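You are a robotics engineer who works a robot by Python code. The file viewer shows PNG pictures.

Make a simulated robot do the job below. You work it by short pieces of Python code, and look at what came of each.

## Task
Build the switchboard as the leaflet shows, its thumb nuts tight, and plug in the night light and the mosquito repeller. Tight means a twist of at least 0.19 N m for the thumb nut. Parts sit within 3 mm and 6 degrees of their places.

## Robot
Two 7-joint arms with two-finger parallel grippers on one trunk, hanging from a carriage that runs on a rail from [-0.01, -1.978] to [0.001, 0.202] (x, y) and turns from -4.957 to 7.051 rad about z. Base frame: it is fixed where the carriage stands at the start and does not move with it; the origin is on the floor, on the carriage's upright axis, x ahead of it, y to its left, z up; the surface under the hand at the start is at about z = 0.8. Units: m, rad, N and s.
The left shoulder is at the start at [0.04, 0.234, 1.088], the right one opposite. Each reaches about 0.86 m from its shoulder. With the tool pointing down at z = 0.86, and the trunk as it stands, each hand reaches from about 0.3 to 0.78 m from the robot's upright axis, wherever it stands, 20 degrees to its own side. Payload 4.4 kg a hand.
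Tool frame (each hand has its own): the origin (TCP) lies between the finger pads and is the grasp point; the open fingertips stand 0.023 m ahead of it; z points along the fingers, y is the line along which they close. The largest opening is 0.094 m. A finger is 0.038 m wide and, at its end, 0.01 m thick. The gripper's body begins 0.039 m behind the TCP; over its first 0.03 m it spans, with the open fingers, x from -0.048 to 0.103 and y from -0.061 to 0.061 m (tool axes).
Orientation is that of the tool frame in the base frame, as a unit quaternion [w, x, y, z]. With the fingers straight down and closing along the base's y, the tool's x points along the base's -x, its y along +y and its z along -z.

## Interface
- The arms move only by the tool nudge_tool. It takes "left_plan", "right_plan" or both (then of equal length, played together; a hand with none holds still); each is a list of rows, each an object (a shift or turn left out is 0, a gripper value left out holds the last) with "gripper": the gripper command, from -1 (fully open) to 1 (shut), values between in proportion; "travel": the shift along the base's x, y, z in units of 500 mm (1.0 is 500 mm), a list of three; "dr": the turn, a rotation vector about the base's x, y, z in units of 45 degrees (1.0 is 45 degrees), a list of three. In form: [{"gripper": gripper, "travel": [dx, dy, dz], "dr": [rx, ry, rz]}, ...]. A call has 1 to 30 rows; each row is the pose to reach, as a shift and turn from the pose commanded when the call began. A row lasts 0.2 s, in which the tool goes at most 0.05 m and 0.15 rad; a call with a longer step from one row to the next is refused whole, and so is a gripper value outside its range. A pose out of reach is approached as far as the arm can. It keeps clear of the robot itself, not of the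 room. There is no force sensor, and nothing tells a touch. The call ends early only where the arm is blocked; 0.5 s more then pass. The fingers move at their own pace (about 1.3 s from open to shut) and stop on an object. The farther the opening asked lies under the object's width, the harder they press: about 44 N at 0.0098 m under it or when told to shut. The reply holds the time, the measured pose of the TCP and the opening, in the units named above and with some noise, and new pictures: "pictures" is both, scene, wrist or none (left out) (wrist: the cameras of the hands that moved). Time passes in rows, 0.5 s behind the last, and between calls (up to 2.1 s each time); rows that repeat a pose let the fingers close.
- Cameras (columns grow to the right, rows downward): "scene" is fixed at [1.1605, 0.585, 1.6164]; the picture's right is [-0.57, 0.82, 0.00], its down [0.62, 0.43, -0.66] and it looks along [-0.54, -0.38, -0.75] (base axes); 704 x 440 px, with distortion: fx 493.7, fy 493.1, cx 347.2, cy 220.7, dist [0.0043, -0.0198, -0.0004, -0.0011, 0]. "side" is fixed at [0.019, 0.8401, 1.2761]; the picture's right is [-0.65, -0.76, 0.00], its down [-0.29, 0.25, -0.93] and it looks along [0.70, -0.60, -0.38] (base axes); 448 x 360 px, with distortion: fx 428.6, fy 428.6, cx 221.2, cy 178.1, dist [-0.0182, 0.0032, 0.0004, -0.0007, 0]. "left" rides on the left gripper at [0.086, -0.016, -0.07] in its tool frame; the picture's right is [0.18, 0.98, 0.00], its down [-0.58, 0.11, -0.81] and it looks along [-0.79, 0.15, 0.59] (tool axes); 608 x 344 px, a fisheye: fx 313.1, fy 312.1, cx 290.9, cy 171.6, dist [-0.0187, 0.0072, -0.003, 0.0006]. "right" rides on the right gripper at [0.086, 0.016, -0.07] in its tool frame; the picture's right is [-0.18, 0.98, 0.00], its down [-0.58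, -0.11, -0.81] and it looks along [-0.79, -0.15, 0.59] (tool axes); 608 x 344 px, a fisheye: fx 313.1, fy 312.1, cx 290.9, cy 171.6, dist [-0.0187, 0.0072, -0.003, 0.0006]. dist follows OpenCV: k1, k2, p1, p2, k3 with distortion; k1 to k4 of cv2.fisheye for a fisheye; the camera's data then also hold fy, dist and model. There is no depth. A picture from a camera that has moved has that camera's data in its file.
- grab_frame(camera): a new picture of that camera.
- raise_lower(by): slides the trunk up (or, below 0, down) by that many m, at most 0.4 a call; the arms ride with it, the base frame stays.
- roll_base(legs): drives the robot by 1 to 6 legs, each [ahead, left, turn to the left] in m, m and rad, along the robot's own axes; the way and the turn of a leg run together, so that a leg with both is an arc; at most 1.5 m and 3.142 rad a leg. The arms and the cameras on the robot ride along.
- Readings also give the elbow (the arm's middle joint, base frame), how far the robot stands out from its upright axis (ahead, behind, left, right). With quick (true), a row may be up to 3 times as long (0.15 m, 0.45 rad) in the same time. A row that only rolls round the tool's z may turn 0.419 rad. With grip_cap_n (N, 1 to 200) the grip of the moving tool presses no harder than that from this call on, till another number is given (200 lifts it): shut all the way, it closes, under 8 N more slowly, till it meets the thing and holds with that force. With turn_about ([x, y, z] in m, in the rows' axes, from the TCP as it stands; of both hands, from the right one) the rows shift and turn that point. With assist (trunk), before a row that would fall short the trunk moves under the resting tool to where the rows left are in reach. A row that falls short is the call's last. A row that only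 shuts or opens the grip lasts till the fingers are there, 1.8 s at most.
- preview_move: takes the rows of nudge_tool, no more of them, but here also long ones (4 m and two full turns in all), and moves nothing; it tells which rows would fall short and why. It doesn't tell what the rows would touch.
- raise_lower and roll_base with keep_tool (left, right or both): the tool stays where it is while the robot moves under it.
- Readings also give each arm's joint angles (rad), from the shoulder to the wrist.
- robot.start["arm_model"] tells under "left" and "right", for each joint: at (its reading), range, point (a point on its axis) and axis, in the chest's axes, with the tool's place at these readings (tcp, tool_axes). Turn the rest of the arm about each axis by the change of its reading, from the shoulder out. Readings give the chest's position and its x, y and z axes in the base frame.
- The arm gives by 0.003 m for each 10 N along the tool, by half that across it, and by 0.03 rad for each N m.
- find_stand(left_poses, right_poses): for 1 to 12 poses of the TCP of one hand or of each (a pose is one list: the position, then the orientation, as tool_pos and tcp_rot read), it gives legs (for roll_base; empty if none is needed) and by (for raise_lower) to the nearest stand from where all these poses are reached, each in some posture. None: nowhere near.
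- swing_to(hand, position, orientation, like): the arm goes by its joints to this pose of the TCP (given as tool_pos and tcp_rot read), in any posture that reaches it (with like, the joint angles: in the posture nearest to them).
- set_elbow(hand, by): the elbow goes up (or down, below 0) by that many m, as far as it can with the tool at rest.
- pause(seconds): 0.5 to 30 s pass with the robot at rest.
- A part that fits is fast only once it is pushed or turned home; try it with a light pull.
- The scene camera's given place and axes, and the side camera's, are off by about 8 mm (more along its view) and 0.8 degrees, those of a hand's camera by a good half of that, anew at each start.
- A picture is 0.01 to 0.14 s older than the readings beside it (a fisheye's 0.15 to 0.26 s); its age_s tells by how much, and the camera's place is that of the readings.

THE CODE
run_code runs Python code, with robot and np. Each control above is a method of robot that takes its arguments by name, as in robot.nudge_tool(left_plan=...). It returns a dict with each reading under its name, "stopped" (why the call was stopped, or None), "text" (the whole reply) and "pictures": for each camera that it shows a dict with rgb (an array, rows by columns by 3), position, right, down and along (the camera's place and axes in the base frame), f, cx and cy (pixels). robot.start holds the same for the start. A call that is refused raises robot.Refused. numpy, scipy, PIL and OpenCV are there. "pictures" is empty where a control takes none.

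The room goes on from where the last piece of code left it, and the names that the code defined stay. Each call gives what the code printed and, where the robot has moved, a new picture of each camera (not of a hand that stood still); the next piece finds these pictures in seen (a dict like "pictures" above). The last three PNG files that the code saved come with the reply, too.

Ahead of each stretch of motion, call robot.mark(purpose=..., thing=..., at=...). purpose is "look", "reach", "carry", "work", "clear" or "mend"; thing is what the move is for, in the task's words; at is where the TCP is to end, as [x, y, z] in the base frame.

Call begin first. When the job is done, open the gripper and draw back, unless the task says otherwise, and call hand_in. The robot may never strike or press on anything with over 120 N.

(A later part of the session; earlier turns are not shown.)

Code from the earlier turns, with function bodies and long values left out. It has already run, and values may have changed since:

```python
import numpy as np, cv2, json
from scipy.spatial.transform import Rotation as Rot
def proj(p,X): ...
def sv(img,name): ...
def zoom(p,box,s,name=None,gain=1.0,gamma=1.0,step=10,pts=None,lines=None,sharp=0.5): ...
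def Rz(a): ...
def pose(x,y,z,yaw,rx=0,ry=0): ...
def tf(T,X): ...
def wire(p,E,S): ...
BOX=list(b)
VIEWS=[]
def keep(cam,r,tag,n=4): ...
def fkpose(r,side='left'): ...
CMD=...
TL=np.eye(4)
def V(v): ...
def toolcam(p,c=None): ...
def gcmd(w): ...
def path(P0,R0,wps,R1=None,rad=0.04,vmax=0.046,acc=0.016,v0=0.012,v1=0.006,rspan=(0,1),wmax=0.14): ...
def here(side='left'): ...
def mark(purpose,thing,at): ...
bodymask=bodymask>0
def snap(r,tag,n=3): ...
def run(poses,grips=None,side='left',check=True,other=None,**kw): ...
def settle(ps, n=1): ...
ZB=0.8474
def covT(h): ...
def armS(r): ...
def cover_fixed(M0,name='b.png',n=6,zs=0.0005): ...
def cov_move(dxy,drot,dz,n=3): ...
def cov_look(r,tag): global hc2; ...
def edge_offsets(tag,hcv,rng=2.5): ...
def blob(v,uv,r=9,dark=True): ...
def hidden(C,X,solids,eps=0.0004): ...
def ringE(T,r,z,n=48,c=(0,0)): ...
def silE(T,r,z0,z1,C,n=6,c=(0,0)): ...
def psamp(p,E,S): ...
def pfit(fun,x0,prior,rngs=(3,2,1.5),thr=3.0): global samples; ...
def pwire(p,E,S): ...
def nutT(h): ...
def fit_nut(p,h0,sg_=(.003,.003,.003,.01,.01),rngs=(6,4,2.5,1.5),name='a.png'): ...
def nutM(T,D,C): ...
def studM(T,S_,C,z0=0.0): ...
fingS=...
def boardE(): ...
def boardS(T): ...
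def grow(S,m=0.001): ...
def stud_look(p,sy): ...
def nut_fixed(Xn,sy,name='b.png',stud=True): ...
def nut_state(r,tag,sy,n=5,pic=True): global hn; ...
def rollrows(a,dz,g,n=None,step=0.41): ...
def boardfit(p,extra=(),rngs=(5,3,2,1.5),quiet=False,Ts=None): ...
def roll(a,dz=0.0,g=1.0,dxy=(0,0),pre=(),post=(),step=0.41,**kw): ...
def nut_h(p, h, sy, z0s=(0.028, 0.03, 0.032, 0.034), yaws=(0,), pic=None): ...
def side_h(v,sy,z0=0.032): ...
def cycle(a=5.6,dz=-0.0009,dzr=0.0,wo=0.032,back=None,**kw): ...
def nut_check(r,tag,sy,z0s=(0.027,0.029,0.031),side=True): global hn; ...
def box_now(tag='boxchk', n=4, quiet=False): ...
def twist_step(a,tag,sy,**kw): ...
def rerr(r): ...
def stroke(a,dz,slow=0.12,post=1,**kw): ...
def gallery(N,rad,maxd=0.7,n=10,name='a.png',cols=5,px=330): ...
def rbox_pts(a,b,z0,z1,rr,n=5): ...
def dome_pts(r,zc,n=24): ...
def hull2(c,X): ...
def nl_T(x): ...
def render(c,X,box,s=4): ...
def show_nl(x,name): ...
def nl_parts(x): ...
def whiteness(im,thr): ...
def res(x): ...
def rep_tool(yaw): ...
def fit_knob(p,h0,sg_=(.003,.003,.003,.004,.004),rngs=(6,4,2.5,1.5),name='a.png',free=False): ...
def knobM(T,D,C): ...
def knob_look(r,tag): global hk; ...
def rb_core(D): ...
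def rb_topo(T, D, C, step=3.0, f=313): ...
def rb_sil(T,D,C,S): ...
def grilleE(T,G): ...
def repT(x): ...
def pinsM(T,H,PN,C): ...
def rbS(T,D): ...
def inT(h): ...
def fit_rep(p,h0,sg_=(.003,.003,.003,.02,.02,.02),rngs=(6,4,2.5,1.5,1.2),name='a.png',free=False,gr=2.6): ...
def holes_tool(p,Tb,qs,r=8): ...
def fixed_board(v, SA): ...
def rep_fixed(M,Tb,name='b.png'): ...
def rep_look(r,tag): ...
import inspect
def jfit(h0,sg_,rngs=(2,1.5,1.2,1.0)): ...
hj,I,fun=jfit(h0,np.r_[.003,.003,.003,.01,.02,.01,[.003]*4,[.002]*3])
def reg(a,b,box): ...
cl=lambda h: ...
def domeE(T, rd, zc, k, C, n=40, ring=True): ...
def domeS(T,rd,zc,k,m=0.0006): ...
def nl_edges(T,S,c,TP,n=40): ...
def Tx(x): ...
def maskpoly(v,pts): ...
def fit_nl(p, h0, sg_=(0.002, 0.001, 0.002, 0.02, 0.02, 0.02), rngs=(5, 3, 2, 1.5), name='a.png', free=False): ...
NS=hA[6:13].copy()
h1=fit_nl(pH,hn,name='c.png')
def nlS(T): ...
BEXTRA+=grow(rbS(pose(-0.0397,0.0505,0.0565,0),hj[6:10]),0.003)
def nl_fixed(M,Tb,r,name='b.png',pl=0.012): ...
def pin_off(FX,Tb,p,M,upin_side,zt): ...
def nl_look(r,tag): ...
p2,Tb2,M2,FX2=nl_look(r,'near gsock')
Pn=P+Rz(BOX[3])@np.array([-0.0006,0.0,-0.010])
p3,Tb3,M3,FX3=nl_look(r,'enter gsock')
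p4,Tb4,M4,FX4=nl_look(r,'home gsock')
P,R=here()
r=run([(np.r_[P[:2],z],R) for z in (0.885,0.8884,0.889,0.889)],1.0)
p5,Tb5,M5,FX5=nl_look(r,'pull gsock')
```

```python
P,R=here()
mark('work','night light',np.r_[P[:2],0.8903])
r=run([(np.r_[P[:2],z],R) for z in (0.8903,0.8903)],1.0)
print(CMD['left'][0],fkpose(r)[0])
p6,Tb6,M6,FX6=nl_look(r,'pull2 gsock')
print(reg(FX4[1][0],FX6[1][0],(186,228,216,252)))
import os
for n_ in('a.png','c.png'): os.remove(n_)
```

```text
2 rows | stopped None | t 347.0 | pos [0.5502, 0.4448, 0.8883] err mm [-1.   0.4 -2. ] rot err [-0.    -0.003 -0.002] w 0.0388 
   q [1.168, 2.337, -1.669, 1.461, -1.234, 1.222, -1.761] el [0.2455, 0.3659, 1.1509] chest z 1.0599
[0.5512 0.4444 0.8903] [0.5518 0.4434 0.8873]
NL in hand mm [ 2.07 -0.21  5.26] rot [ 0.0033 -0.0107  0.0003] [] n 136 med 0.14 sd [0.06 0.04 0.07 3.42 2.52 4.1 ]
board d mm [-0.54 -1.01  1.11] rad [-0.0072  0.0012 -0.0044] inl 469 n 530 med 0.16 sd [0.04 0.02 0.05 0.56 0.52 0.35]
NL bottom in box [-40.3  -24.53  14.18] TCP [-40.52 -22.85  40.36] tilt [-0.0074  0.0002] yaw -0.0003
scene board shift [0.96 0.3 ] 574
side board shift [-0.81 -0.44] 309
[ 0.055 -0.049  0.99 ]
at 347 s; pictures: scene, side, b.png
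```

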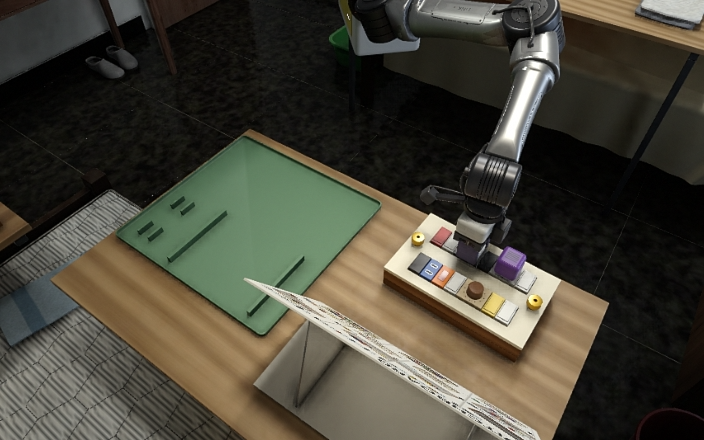

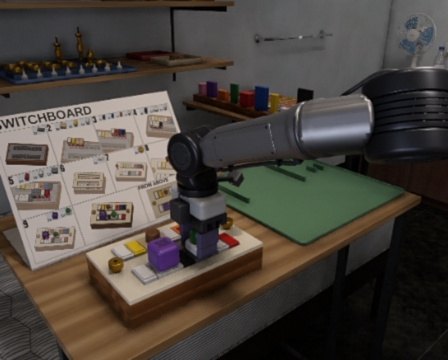

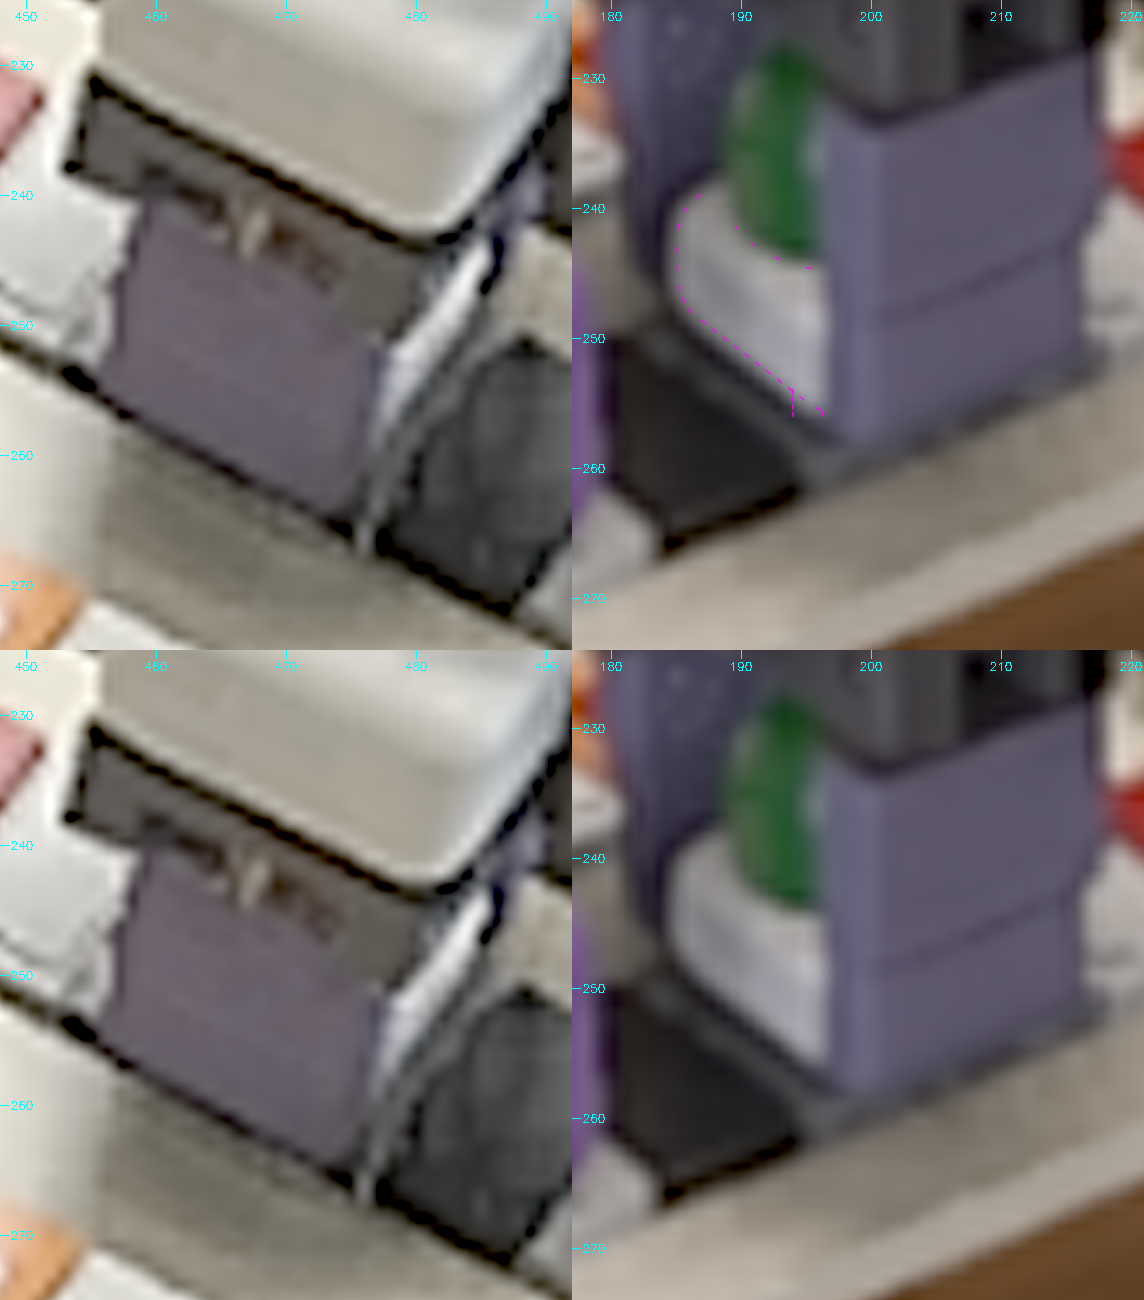

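```python
print([(i,v['cam'],v['tag']) for i,v in enumerate(VIEWS[:160])])
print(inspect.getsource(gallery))
for i in (157,158): print(VIEWS[i]['cmd'][1].round(3))
print(TL.round(4))
ims=[]
for i,v in enumerate(VIEWS[:158]):
    c=V(v);X=np.array([0.706,-0.108,0.828]);d=np.linalg.norm(c['position']-X)
    if (X-c['position'])@c['along']<0.3*d: continue
    u=proj(c,X)[0];H_,W_=v['rgb'].shape[:2]
    if not(5<u[0]<W_-5 and 5<u[1]<H_-5): continue
    px=v['rgbf'][int(u[1])-2:int(u[1])+3,int(u[0])-2:int(u[0])+3].mean((0,1))
    if px[2]>px[1]*1.35 and px[0]>px[1]*1.15: print(i,v['cam'],v['tag'],u.round(0),round(d,2),c['position'].round(2));ims.append((i,u,0.055/d*c['f']))
```

```text
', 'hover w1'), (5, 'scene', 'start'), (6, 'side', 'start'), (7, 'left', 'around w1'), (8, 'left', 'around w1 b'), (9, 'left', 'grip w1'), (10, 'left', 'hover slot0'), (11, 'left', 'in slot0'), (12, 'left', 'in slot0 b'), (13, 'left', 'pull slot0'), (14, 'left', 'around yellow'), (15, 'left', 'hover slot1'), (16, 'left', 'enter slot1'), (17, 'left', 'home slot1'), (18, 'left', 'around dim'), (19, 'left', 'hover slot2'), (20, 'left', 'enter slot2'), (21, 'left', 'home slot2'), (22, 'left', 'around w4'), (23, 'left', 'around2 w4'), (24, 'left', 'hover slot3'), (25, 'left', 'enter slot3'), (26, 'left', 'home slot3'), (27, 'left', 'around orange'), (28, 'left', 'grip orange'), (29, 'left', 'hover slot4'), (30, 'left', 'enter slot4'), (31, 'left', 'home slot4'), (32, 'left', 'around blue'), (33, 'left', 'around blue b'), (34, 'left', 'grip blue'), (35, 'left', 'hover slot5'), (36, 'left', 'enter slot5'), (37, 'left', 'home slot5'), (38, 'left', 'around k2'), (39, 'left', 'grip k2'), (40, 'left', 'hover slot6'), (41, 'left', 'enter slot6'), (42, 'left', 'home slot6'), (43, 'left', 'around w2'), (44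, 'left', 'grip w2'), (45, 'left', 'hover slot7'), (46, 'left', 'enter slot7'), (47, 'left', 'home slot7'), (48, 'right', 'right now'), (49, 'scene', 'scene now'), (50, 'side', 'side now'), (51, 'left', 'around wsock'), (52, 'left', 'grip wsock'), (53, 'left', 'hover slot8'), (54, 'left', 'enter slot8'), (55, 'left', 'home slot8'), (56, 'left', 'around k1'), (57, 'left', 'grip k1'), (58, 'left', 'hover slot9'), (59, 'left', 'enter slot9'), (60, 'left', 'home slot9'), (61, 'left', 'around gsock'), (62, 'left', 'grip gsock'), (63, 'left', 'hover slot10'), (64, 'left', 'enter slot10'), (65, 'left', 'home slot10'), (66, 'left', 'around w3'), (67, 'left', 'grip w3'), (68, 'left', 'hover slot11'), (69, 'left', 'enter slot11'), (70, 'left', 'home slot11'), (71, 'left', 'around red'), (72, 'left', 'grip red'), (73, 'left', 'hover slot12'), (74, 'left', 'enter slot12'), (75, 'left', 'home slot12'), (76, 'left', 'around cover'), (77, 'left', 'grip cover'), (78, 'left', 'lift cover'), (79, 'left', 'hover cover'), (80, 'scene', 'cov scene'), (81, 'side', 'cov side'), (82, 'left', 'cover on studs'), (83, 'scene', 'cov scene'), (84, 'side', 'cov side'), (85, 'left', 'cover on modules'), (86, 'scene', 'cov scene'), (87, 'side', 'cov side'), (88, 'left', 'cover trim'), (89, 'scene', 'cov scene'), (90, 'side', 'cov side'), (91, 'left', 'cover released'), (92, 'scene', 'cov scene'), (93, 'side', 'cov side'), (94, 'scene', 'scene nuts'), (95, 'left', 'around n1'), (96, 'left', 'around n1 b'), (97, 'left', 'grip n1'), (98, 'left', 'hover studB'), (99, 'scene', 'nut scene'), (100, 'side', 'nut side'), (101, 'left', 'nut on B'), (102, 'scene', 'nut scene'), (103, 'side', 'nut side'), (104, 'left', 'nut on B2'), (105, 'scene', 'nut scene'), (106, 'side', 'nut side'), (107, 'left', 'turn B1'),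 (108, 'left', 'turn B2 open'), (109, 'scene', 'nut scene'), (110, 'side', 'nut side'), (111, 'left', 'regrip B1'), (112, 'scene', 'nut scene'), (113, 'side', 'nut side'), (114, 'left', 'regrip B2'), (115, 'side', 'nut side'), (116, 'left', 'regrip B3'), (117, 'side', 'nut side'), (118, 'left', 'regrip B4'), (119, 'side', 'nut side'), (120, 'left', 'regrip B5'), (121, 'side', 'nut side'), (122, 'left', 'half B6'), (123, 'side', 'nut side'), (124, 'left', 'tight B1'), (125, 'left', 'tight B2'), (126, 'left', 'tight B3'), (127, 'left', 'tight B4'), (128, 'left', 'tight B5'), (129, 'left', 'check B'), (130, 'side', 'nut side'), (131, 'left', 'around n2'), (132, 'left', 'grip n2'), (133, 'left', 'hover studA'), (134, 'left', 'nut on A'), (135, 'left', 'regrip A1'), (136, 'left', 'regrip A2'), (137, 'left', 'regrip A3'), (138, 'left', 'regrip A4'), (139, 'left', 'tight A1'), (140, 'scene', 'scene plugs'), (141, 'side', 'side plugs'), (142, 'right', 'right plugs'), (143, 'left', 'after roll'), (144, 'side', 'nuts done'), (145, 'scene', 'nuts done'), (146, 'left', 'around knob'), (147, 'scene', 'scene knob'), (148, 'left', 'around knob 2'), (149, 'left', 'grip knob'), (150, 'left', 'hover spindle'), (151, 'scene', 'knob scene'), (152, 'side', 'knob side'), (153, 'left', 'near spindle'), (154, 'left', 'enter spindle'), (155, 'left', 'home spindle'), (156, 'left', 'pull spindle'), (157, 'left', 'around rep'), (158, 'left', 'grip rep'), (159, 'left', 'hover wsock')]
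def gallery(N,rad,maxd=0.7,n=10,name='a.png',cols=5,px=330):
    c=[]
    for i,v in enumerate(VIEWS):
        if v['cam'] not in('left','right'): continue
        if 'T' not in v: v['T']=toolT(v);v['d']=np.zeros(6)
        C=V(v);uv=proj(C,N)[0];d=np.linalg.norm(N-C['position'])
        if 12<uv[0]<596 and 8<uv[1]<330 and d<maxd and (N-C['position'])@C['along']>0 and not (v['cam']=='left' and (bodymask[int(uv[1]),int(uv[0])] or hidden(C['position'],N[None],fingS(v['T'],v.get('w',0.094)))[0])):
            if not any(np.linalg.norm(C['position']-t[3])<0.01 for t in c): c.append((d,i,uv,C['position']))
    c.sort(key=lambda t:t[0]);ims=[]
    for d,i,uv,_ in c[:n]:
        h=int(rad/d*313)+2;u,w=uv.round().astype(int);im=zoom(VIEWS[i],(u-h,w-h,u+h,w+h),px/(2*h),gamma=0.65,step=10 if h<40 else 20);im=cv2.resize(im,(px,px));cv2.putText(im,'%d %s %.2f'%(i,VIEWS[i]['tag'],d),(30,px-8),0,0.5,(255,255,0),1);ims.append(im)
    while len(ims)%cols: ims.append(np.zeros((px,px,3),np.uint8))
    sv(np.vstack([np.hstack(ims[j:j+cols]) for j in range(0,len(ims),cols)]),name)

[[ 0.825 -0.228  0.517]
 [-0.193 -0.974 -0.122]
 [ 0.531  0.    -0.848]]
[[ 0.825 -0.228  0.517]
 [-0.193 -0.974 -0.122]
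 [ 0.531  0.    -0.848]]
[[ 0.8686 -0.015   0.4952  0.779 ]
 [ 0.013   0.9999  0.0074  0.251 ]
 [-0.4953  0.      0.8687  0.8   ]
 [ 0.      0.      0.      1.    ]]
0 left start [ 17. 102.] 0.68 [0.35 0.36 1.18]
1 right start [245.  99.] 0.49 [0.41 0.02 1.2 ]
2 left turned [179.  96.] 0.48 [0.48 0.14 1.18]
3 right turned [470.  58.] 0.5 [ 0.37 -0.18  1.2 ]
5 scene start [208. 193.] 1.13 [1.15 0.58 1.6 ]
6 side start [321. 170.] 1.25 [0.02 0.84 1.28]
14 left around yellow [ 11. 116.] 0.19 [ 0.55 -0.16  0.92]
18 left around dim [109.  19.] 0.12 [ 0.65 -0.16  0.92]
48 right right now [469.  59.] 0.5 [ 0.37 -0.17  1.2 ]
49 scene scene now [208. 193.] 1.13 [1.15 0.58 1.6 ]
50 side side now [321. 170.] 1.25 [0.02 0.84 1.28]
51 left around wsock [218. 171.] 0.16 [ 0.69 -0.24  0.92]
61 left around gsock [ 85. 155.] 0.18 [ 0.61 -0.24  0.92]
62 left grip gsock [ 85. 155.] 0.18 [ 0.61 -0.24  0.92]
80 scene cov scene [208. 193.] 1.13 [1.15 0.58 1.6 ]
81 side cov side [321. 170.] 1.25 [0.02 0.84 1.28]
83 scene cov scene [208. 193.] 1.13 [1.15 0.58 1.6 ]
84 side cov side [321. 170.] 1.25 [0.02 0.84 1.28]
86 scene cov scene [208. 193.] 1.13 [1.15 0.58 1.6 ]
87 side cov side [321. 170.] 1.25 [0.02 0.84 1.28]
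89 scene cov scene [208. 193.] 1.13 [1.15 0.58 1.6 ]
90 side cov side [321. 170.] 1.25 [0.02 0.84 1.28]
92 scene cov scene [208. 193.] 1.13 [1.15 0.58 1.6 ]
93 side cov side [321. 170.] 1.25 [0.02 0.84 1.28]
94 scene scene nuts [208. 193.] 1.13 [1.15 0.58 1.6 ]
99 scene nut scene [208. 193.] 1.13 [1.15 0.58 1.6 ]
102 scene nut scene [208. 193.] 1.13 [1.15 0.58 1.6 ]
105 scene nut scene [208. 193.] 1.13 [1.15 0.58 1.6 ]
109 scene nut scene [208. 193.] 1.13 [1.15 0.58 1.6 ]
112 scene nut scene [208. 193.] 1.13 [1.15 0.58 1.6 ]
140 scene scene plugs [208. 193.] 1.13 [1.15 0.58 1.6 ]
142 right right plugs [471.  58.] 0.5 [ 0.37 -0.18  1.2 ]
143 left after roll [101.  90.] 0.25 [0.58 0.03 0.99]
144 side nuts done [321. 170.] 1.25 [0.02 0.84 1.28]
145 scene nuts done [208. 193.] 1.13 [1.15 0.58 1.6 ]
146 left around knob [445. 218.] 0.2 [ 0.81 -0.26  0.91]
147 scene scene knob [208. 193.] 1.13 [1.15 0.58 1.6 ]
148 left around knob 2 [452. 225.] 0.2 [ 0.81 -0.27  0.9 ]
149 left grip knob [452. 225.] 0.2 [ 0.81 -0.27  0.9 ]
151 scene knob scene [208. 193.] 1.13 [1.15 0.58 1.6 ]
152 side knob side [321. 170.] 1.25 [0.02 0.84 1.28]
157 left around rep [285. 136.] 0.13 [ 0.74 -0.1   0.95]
at 347 s; pictures: none, as the robot has not moved
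```

```python
sel=[14,18,51,61,143,146,148,157,158,1,3,145,144,2,142]
out=[]
for i in sel:
    v=VIEWS[i];c=V(v);X=np.array([0.706,-0.108,0.828]);d=np.linalg.norm(c['position']-X);u=proj(c,X)[0];hw=0.05/d*c['f']
    im=cv2.resize(zoom(v,(u[0]-hw,u[1]-hw,u[0]+hw,u[1]+hw),360/(2*hw),gamma=0.55,step=0),(360,360));cv2.putText(im,'%d %s'%(i,v['tag']),(10,350),0,0.5,(255,255,0),1);out.append(im)
sv(np.vstack([np.hstack(out[j:j+5]) for j in(0,5,10)]),'a.png')
# leaflet: rectified on its plane, best views
def rect(v,y0,y1,z0,z1,res=0.0002):
    c=V(v);Y,Z=np.meshgrid(np.arange(y1,y0,-res),np.arange(z1,z0,-res));X=tf(TL,np.stack([0*Y.ravel(),Y.ravel(),Z.ravel()],1));uv=proj(c,X).astype(np.float32)
    im=cv2.remap(v['rgbf'].astype(np.float32),uv[:,0].reshape(Y.shape),uv[:,1].reshape(Y.shape),cv2.INTER_CUBIC);return im
sv(rect(VIEWS[-1] if VIEWS[-1]['cam']=='side' else VIEWS[144],0,0.43,0,0.3,0.0004)*1.2,'b.png')
```

```text
at 347 s; pictures: a.png, b.png
```

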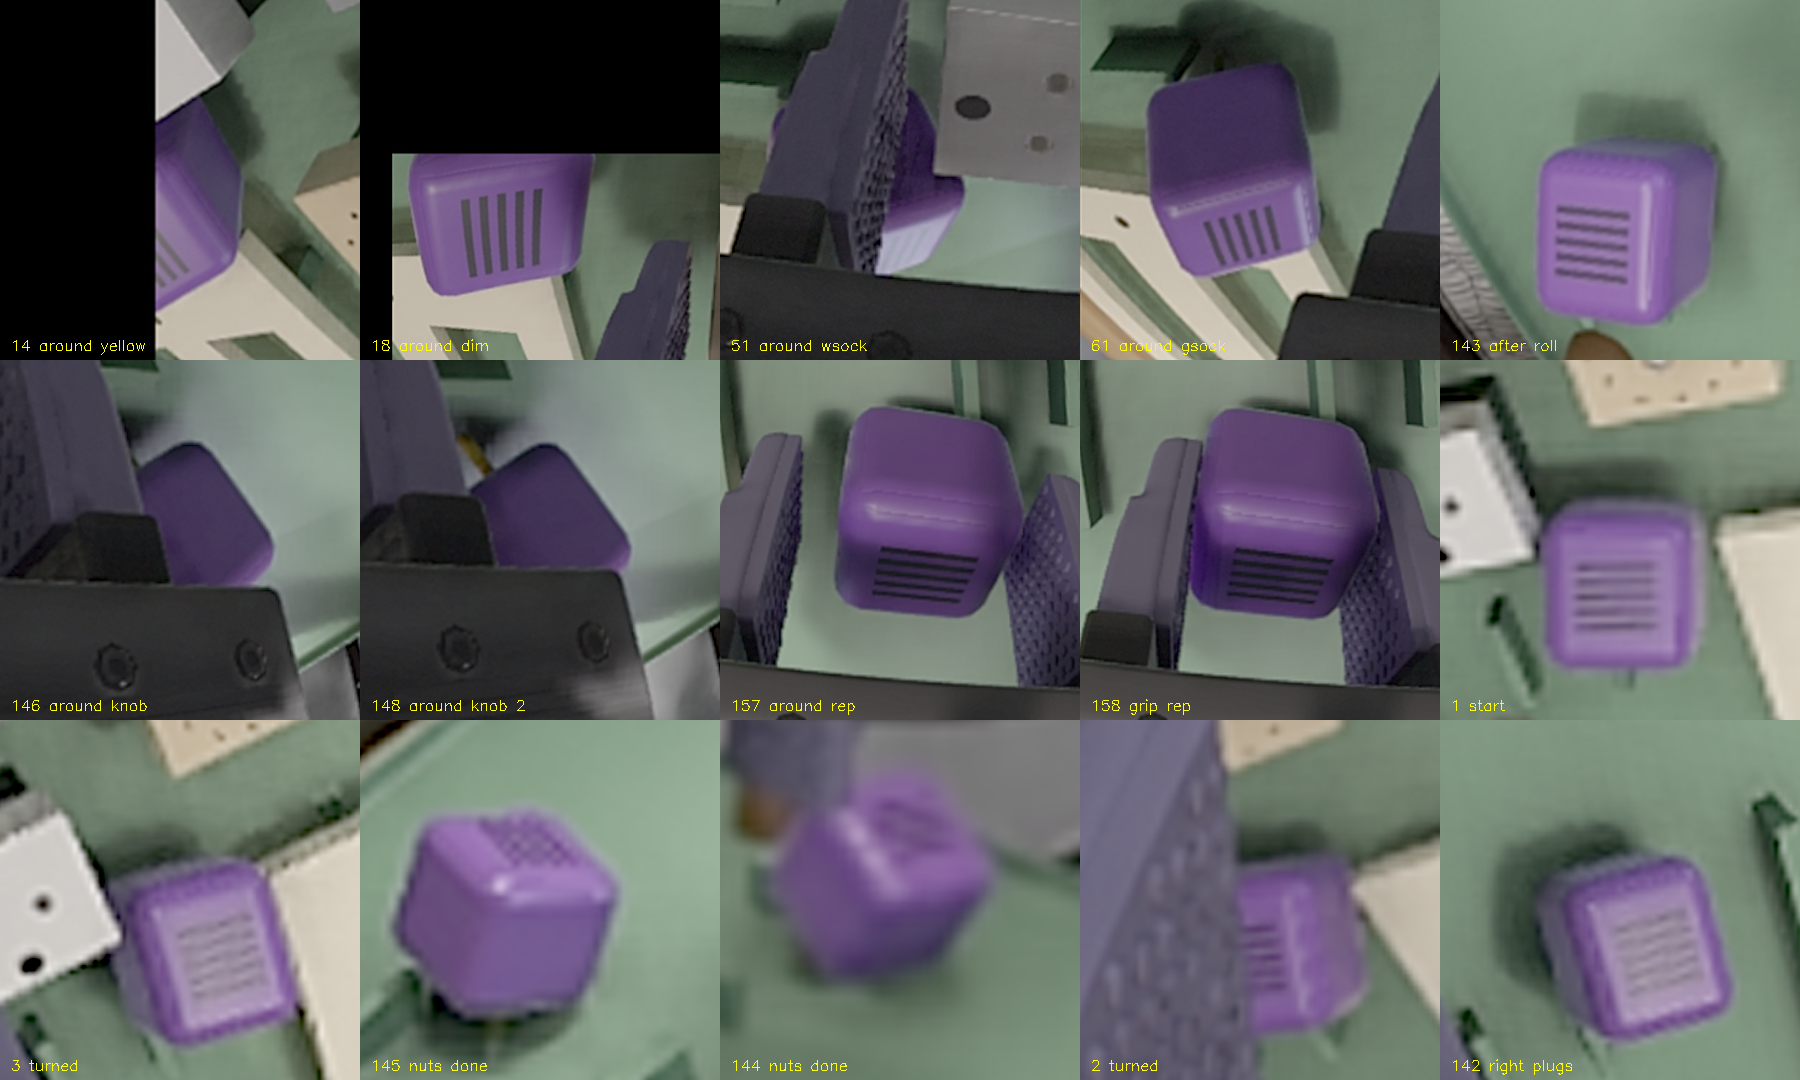

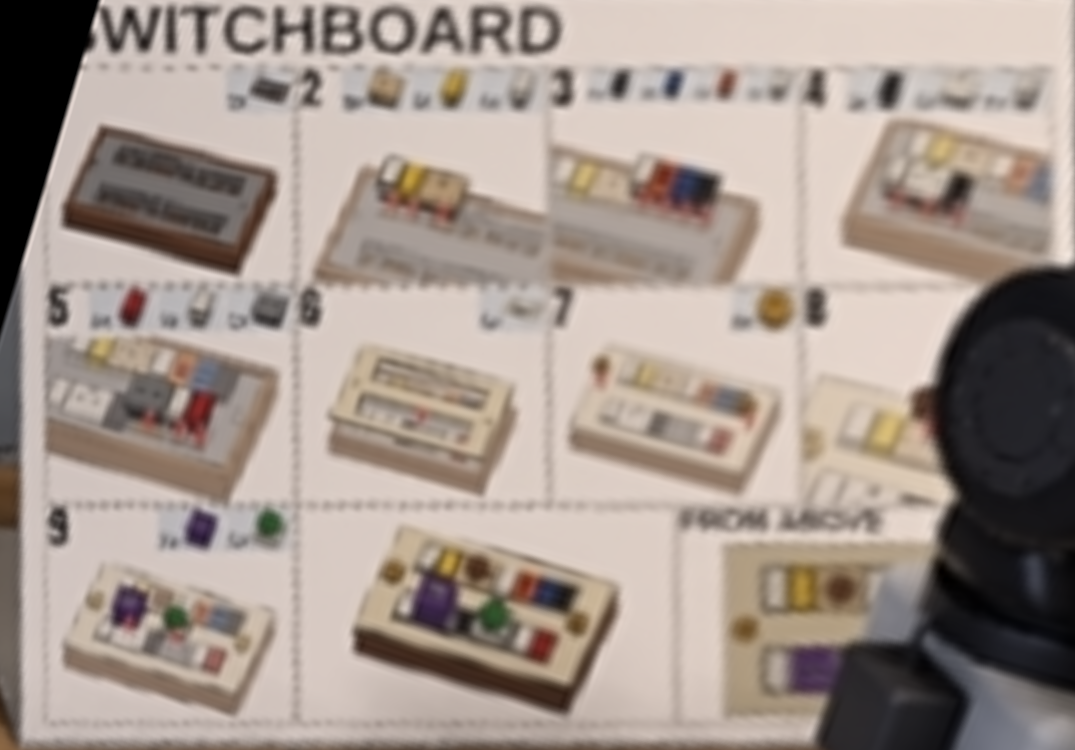

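```python
def lpt(px,py): return np.array([0,0.43-px*0.0004,0.3-py*0.0004])
def best_views(L,n=5):
    X=tf(TL,L);o=[]
    for i,v in enumerate(VIEWS):
        if v['cam'] not in('left','right'): continue
        if 'T' not in v: continue
        c=V(v);d=np.linalg.norm(c['position']-X)
        if (X-c['position'])@c['along']<0.3*d: continue
        u=proj(c,X)[0]
        if not(12<u[0]<596 and 12<u[1]<332): continue
        if v['cam']=='left' and (bodymask[int(u[1]),int(u[0])] or hidden(c['position'],X[None],fingS(v['T'],v.get('w',0.094)))[0]): continue
        cs=abs((X-c['position'])@TL[:3,0])/d
        if not any(np.linalg.norm(c['position']-t[2])<0.015 for t in o): o.append((d/np.sqrt(cs),i,c['position']))
    o.sort(key=lambda t:t[0]);return [t[1] for t in o[:n]]
rows=[]
for (px,py),hw in (((450,600),0.03),((815,670),0.03),((135,612),0.025),((85,410),0.025)):
    L=lpt(px,py);ims=[]
    for i in best_views(L):
        im=rect(VIEWS[i],L[1]-hw,L[1]+hw,L[2]-hw,L[2]+hw,2*hw/360);im=cv2.resize((255*(im.clip(0,255)/max(1,np.percentile(im,99.5))).clip(0,1)**0.75).astype(np.uint8),(360,360));cv2.putText(im,'%d %s'%(i,VIEWS[i]['tag']),(10,350),0,0.5,(255,0,0),1);ims.append(im)
    while len(ims)<5: ims.append(np.zeros((360,360,3),np.uint8))
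    rows.append(np.hstack(ims))
sv(np.vstack(rows),'a.png');os.remove('b.png')
```

```text
at 347 s; pictures: a.png
```

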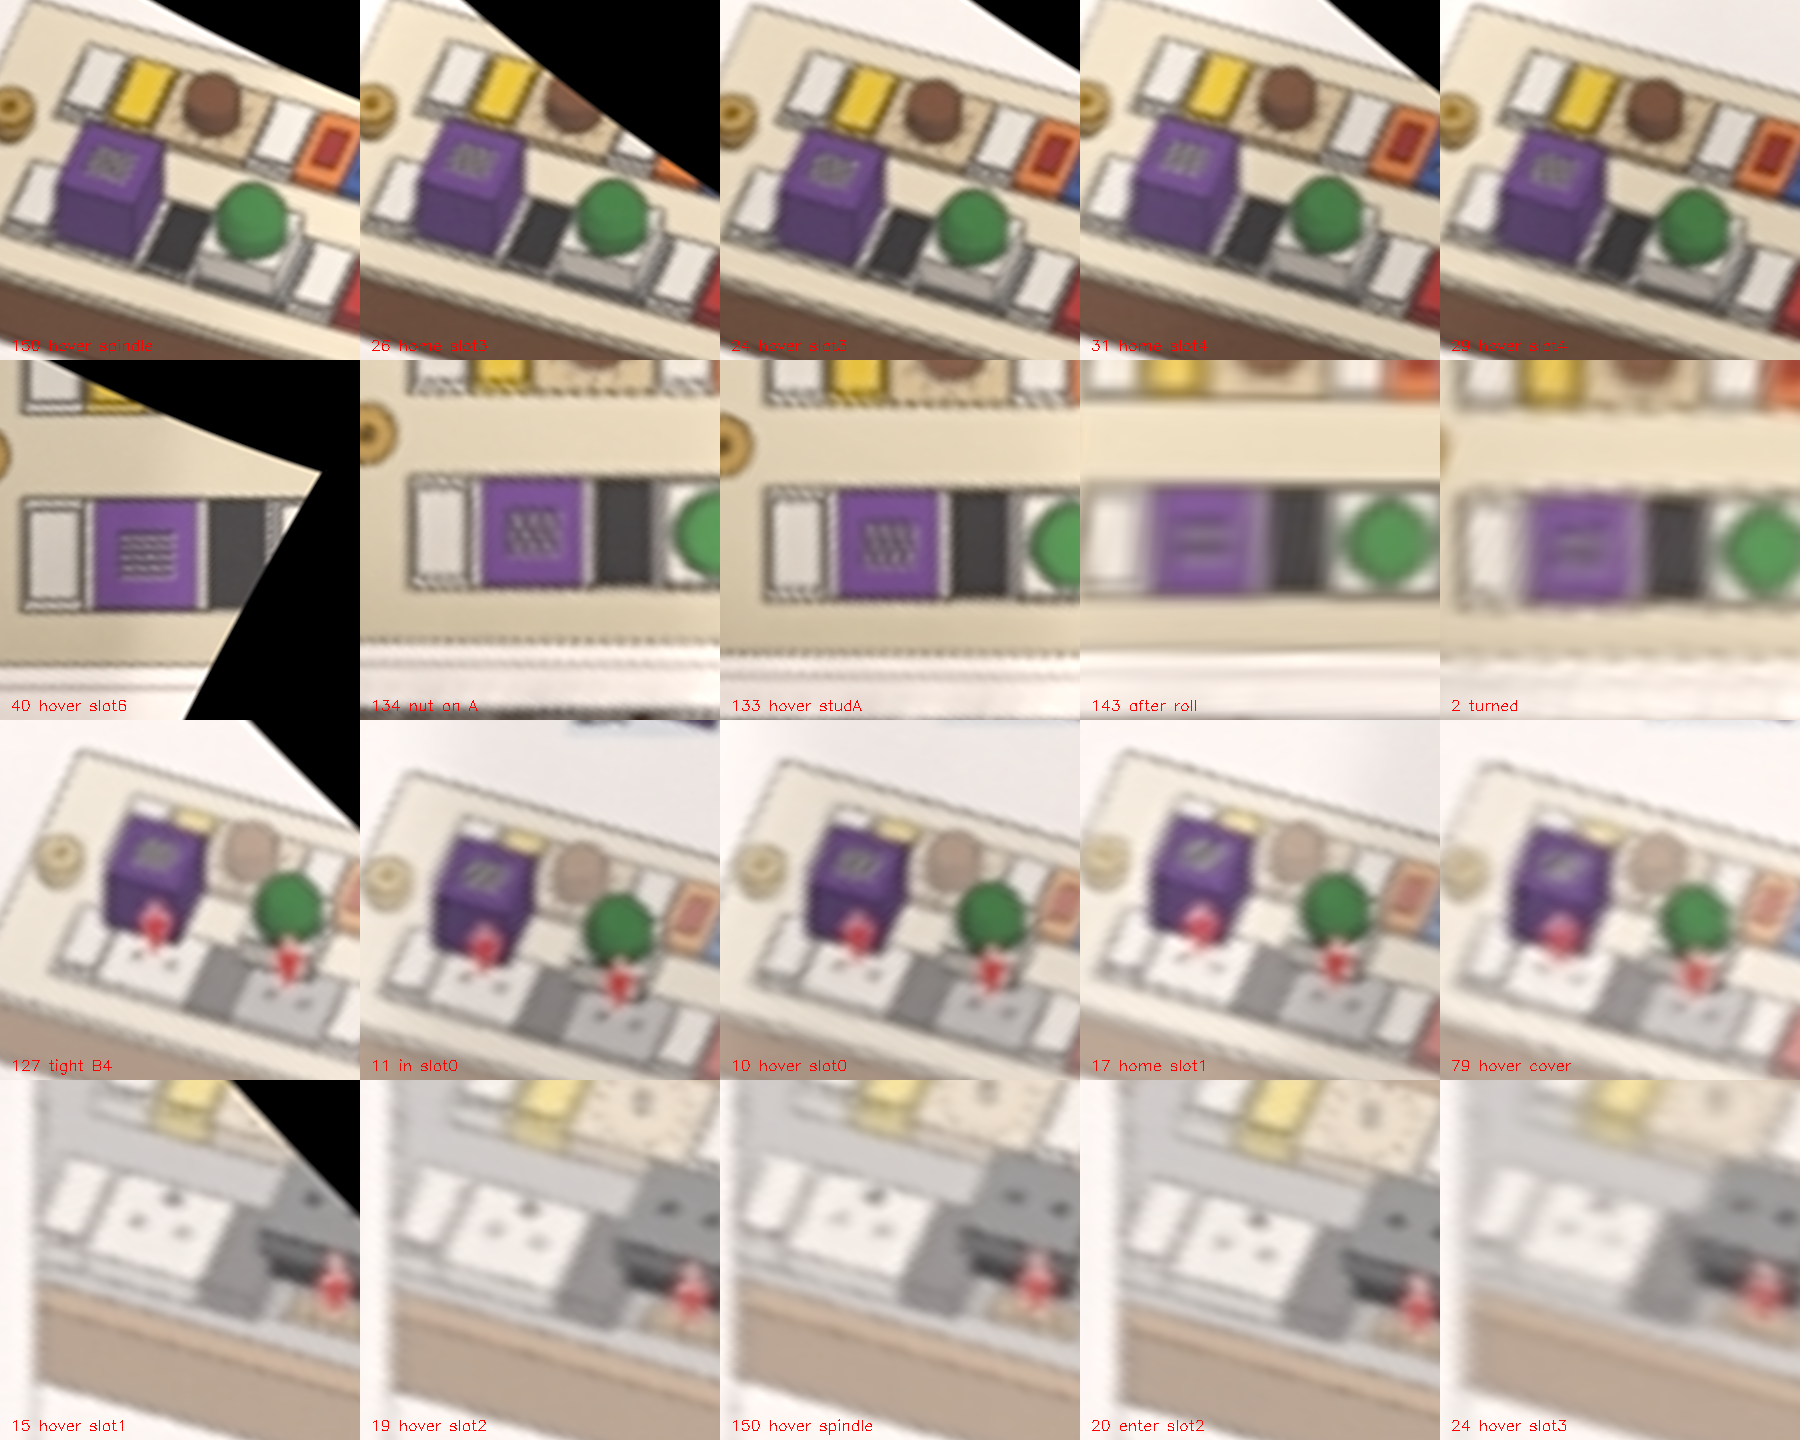

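```python
P,R=here()
P0=np.r_[P[:2],0.8876];go=gcmd(0.064)
mark('clear','night light',P0)
r=run([(P0,R),(P0,R)],[1.0,go])
Pr=P0+Rz(BOX[3])@np.array([0.0006,0.0738,0.0146])
mark('mend','mosquito repeller',Pr)
ps=settle(path(P0,R,[Pr]),2)
r=run(ps,go)
pR=snap(r,'around rep2',12)
BEXTRA=BEXTRA[:3]+grow(rbS(pose(-0.0402,-0.0244,0.0335,0),NS[:4]),0.003)+domeS(pose(-0.0402,-0.0244,0.0335,0),NS[4],NS[5],NS[6]*100,-0.003)
REPS=grow(rbS(pose(-0.0397,0.0505,0.0565,0),hj[6:10]),0.003)
BEXTRA+=REPS
Tb,L=boardfit(pR)
BEXTRA=BEXTRA[:-len(REPS)]
zoom(pR,(0,0,608,260),2.6,'a.png',gamma=0.7,step=20,lines=wire(*L))
print('TCP',(np.linalg.inv(Tb)[:3,3]*1000).round(2))
RJ=hj[6:10].copy();RGJ=hj[10:13].copy()
def fit_rep2(p,T0_,sg_=(.002,.002,.002,.02,.02,.02),rngs=(5,3,2,1.5,1.2),name='c.png',occ=()):
    tc=toolcam(p);x=np.zeros(6)
    def Tof_(x):
        T=T0_.copy();T[:3,:3]=Rot.from_rotvec(x[3:]).as_matrix()@T0_[:3,:3];T[:3,3]+=x[:3];return T
    for rng in rngs:
        TP=rb_topo(Tof_(x),RJ,tc['position'])
        def fun(x):
            T=Tof_(x);E=rb_sil(T,RJ,tc['position'],TP)
            if rng<=2.1: E=np.concatenate([E,grilleE(T,RGJ)])
            return [(tc,E,fingS(np.eye(4),p['w']+0.002,0.001)+list(occ))]
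        x,I=pfit(fun,x,lambda x:x/np.array(sg_),rngs=(rng,),thr=1.5)
    T=Tof_(x);print('rep in tool',(T[:3,3]*1000).round(2),'d',(x*1000).round(1),I['n'],round(I['med'],2),(I['sd']*1000).round(2))
    if name: zoom(p,(200,10,400,210),5,name,gamma=0.6,step=20,lines=pwire(*fun(x)[0]))
    return T
Tr=fit_rep2(pR,Tb@pose(-0.0399,0.051,0.0565,0))
M=np.linalg.inv(Tb)@Tr;print('rep top',(M[:3,3]*1000).round(2),'bottom',(tf(M,np.array([0,0,-RJ[2]]))*1000).round(2),Rot.from_matrix(M[:3,:3]).as_rotvec().round(4))
```

```text
2 rows | stopped None | t 347.9 | pos [0.5511, 0.4433, 0.8875] err mm [-0.1 -1.1 -0.1] rot err [-0.    -0.003 -0.002] w 0.0637 
   q [1.168, 2.337, -1.672, 1.461, -1.234, 1.218, -1.761] el [0.2455, 0.3659, 1.1509] chest z 1.06
6 rows | stopped None | t 349.2 | pos [0.5539, 0.518, 0.9021] err mm [-0.5 -0.1 -0.1] rot err [-0.001 -0.004 -0.002] w 0.0637 
   q [1.21, 2.267, -1.691, 1.136, -1.18, 1.314, -2.007] el [0.2698, 0.3685, 1.1334] chest z 1.06
Traceback (most recent call last):
  File "code94", line 3, in boardE
    return np.concatenate([placedE(),tE(COVB,rect(-CD['cx'],CD['cx'],-CD['cy'],CD['cy'],0))])
                           ~~~~~~~^^
  File "code68", line 23, in placedE
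    x,y,w=slots(BD)[i];(a,b),_=modparts(MD,w);E.append(tE(pose(x,y,MD['hh'],0),rect(a[0],b[0],a[1]-0.0005,b[1]+0.0005,0)))
                                                                               ~~~~^^^^^^^^^^^^^^^^^^^^^^^^^^^^^^^^^^^^^
  File "code177", line 9, in rect
    c=V(v);Y,Z=np.meshgrid(np.arange(y1,y0,-res),np.arange(z1,z0,-res));X=tf(TL,np.stack([0*Y.ravel(),Y.ravel(),Z.ravel()],1));uv=proj(c,X).astype(np.float32)
  File "code15", line 58, in V
    def V(v): return camat(v,v['T']@dT(v['d']),CC[v['cam']]) if v['cam'] in NOM else corr(v,CC[v['cam']])
                                                                ~^^^^^^^
TypeError: 'float' object is not subscriptable
at 349 s; pictures: scene, left, side
```

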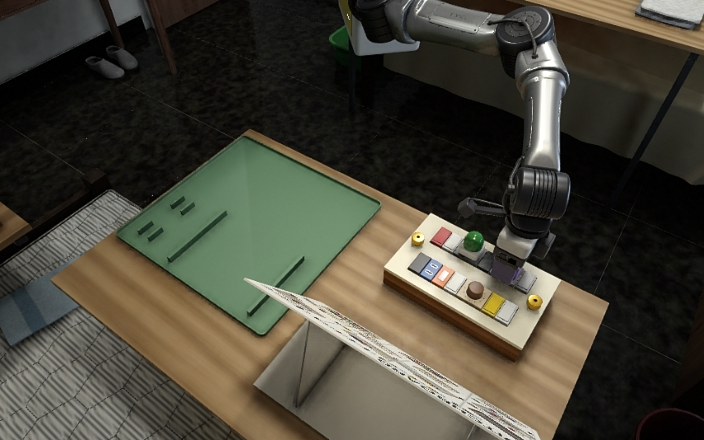

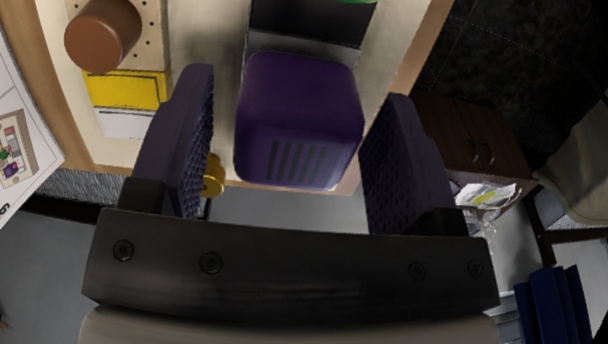

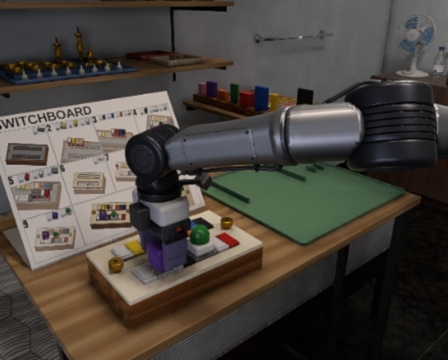

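```python
leafrect=rect
def rect(x0,x1,y0,y1,z):
    c=np.array([[x0,y0,z],[x1,y0,z],[x1,y1,z],[x0,y1,z]],float);return np.stack([c,np.roll(c,-1,0)],1)
Tb_,_=boardfit(p6,grow(rbS(inT(h1),NS[:4]),0.003)+domeS(inT(h1),NS[4],NS[5],NS[6]*100,-0.003));print('check',(np.linalg.inv(Tb_)[:3,3]*1000).round(2))
Tb,L=boardfit(pR)
BEXTRA=BEXTRA[:-len(REPS)]
zoom(pR,(0,0,608,260),2.6,'a.png',gamma=0.7,step=20,lines=wire(*L))
print('TCP',(np.linalg.inv(Tb)[:3,3]*1000).round(2))
RJ=hj[6:10].copy();RGJ=hj[10:13].copy()
def fit_rep2(p,T0_,sg_=(.002,.002,.002,.02,.02,.02),rngs=(5,3,2,1.5,1.2),name='c.png',occ=()):
    tc=toolcam(p);x=np.zeros(6)
    def Tof_(x):
        T=T0_.copy();T[:3,:3]=Rot.from_rotvec(x[3:]).as_matrix()@T0_[:3,:3];T[:3,3]+=x[:3];return T
    for rng in rngs:
        TP=rb_topo(Tof_(x),RJ,tc['position'])
        def fun(x):
            T=Tof_(x);E=rb_sil(T,RJ,tc['position'],TP)
            if rng<=2.1: E=np.concatenate([E,grilleE(T,RGJ)])
            return [(tc,E,fingS(np.eye(4),p['w']+0.002,0.001)+list(occ))]
        x,I=pfit(fun,x,lambda x:x/np.array(sg_),rngs=(rng,),thr=1.5)
    T=Tof_(x);print('rep in tool',(T[:3,3]*1000).round(2),'d',(x*1000).round(1),I['n'],round(I['med'],2),(I['sd']*1000).round(2))
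    if name: zoom(p,(200,10,400,210),5,name,gamma=0.6,step=20,lines=pwire(*fun(x)[0]))
    return T
Tr=fit_rep2(pR,Tb@pose(-0.0399,0.051,0.0565,0))
M=np.linalg.inv(Tb)@Tr;print('rep top',(M[:3,3]*1000).round(2),'bottom',(tf(M,np.array([0,0,-RJ[2]]))*1000).round(2),Rot.from_matrix(M[:3,:3]).as_rotvec().round(4))
```

```text
board d mm [-0.54 -1.01  1.11] rad [-0.0072  0.0012 -0.0044] inl 469 n 530 med 0.16 sd [0.04 0.02 0.05 0.56 0.52 0.35]
check [-40.52 -22.85  40.36]
board d mm [-2.96 -1.17  2.07] rad [-0.0023 -0.0023 -0.003 ] inl 212 n 258 med 0.18 sd [0.08 0.05 0.08 0.82 0.96 0.61]
TCP [-40.09  48.54  55.02]
rep in tool [-2.35  0.05 -1.44] d [  0.1   0.2   0.   -2.9 -14.4  -5.4] 183 0.17 [0.12 0.04 0.06 1.84 4.29 2.88]
rep top [-40.13  50.9   56.45] bottom [-40.26  51.52  13.49] [0.0144 0.0029 0.0054]
at 349 s; pictures: a.png, c.png
```

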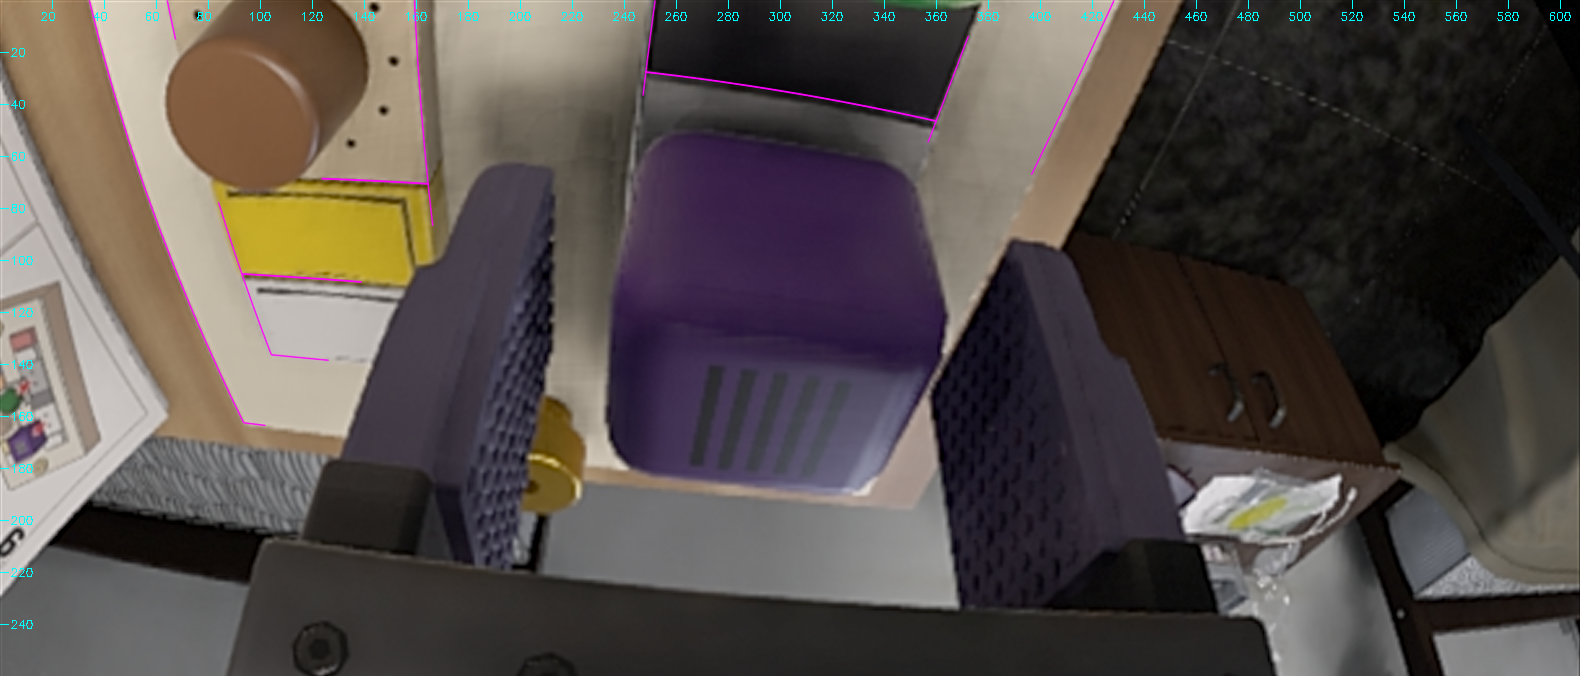

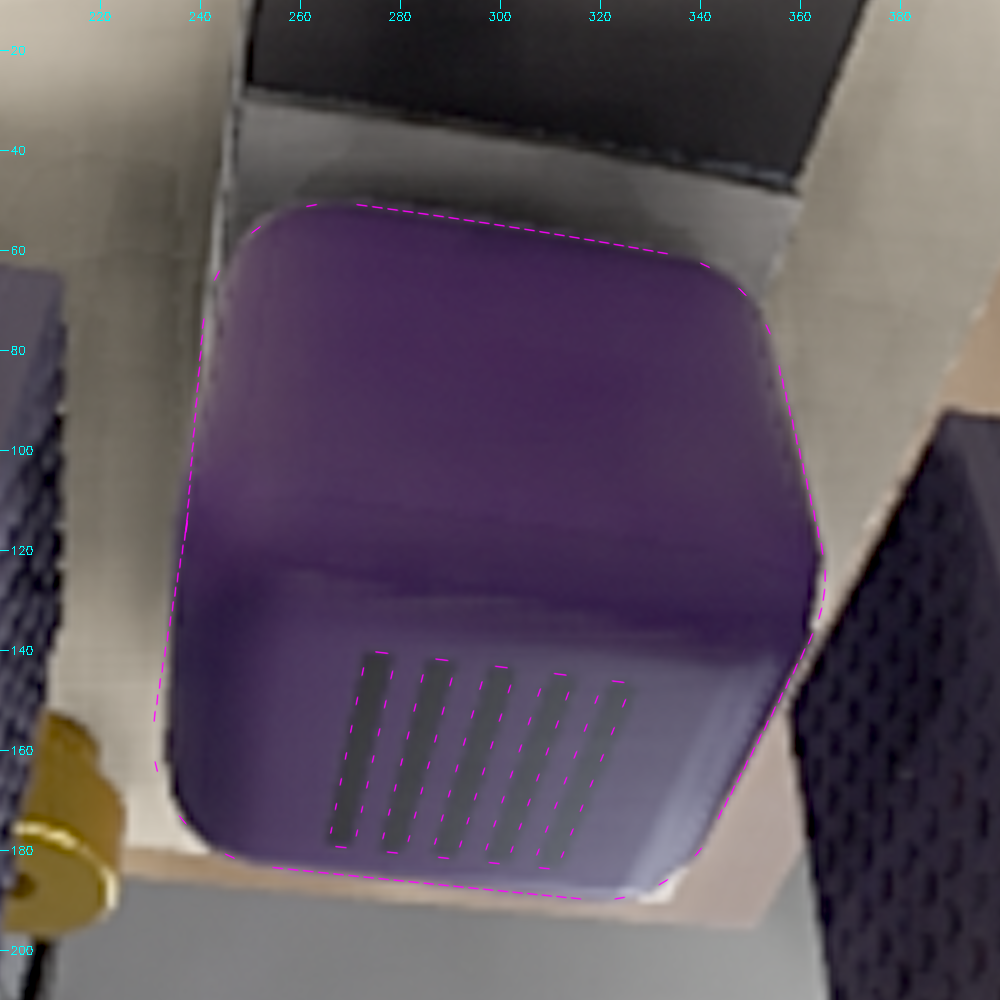

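```python
P,R=here()
mark('mend','mosquito repeller',P+[0,0,0.002])
r=run([(P,R)],[1.0])
REPS_=lambda: None
def rep_state(r,tag,Tr_):
    p=snap(r,tag,10);Tb,L=boardfit(p,grow(rbS(Tr_,RJ),0.003),quiet=True);v=keep('side',r,tag+' side',16)
    print(tag,'TCP in box',(np.linalg.inv(Tb)[:3,3]*1000).round(2),'cmd',round((CMD['left'][0][2]-ZB)*1000,1),'fk',round((fkpose(r)[0][2]-ZB)*1000,1));return p,Tb,v
pA,TbA,vA=rep_state(r,'regrip rep',Tr)
TrA=fit_rep2(pA,Tr@np.eye(4),name='c.png')
r=run([(P+[0,0,0.0018],R),(P+[0,0,0.0018],R)],1.0)
pB,TbB,vB=rep_state(r,'regrip pull',TrA)
print(reg(vA,vB,(146,236,184,262)))
sv(np.hstack([zoom(x,(135,225,195,290),9,gamma=0.65) for x in (vA,vB)]),'b.png');os.remove('a.png') if os.path.exists('a.png') else None
```

```text
1 rows | stopped None | t 350.6 | pos [0.5541, 0.5179, 0.9026] err mm [-0.3 -0.2  0.4] rot err [-0.001 -0.004 -0.002] w 0.0431 
   q [1.208, 2.267, -1.689, 1.136, -1.182, 1.314, -2.007] el [0.2704, 0.3659, 1.1325] chest z 1.06
regrip rep TCP in box [-40.48  48.74  55.71] cmd 54.8 fk 54.4
rep in tool [ 0.2  -0.07 -1.8 ] d [ 2.6 -0.1 -0.4 -1.7  8.9  8.7] 181 0.14 [0.14 0.04 0.07 1.94 4.83 3.72]
2 rows | stopped None | t 351.1 | pos [0.554, 0.5179, 0.9026] err mm [-0.4 -0.2 -1.4] rot err [-0.    -0.003 -0.002] w 0.0431 
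   q [1.208, 2.267, -1.689, 1.136, -1.182, 1.314, -2.007] el [0.2704, 0.3659, 1.1325] chest z 1.0599
regrip pull TCP in box [-40.47  48.73  55.76] cmd 56.6 fk 54.2
[0.015 0.017 1.001]
at 351 s; pictures: scene, left, side, c.png, b.png
```

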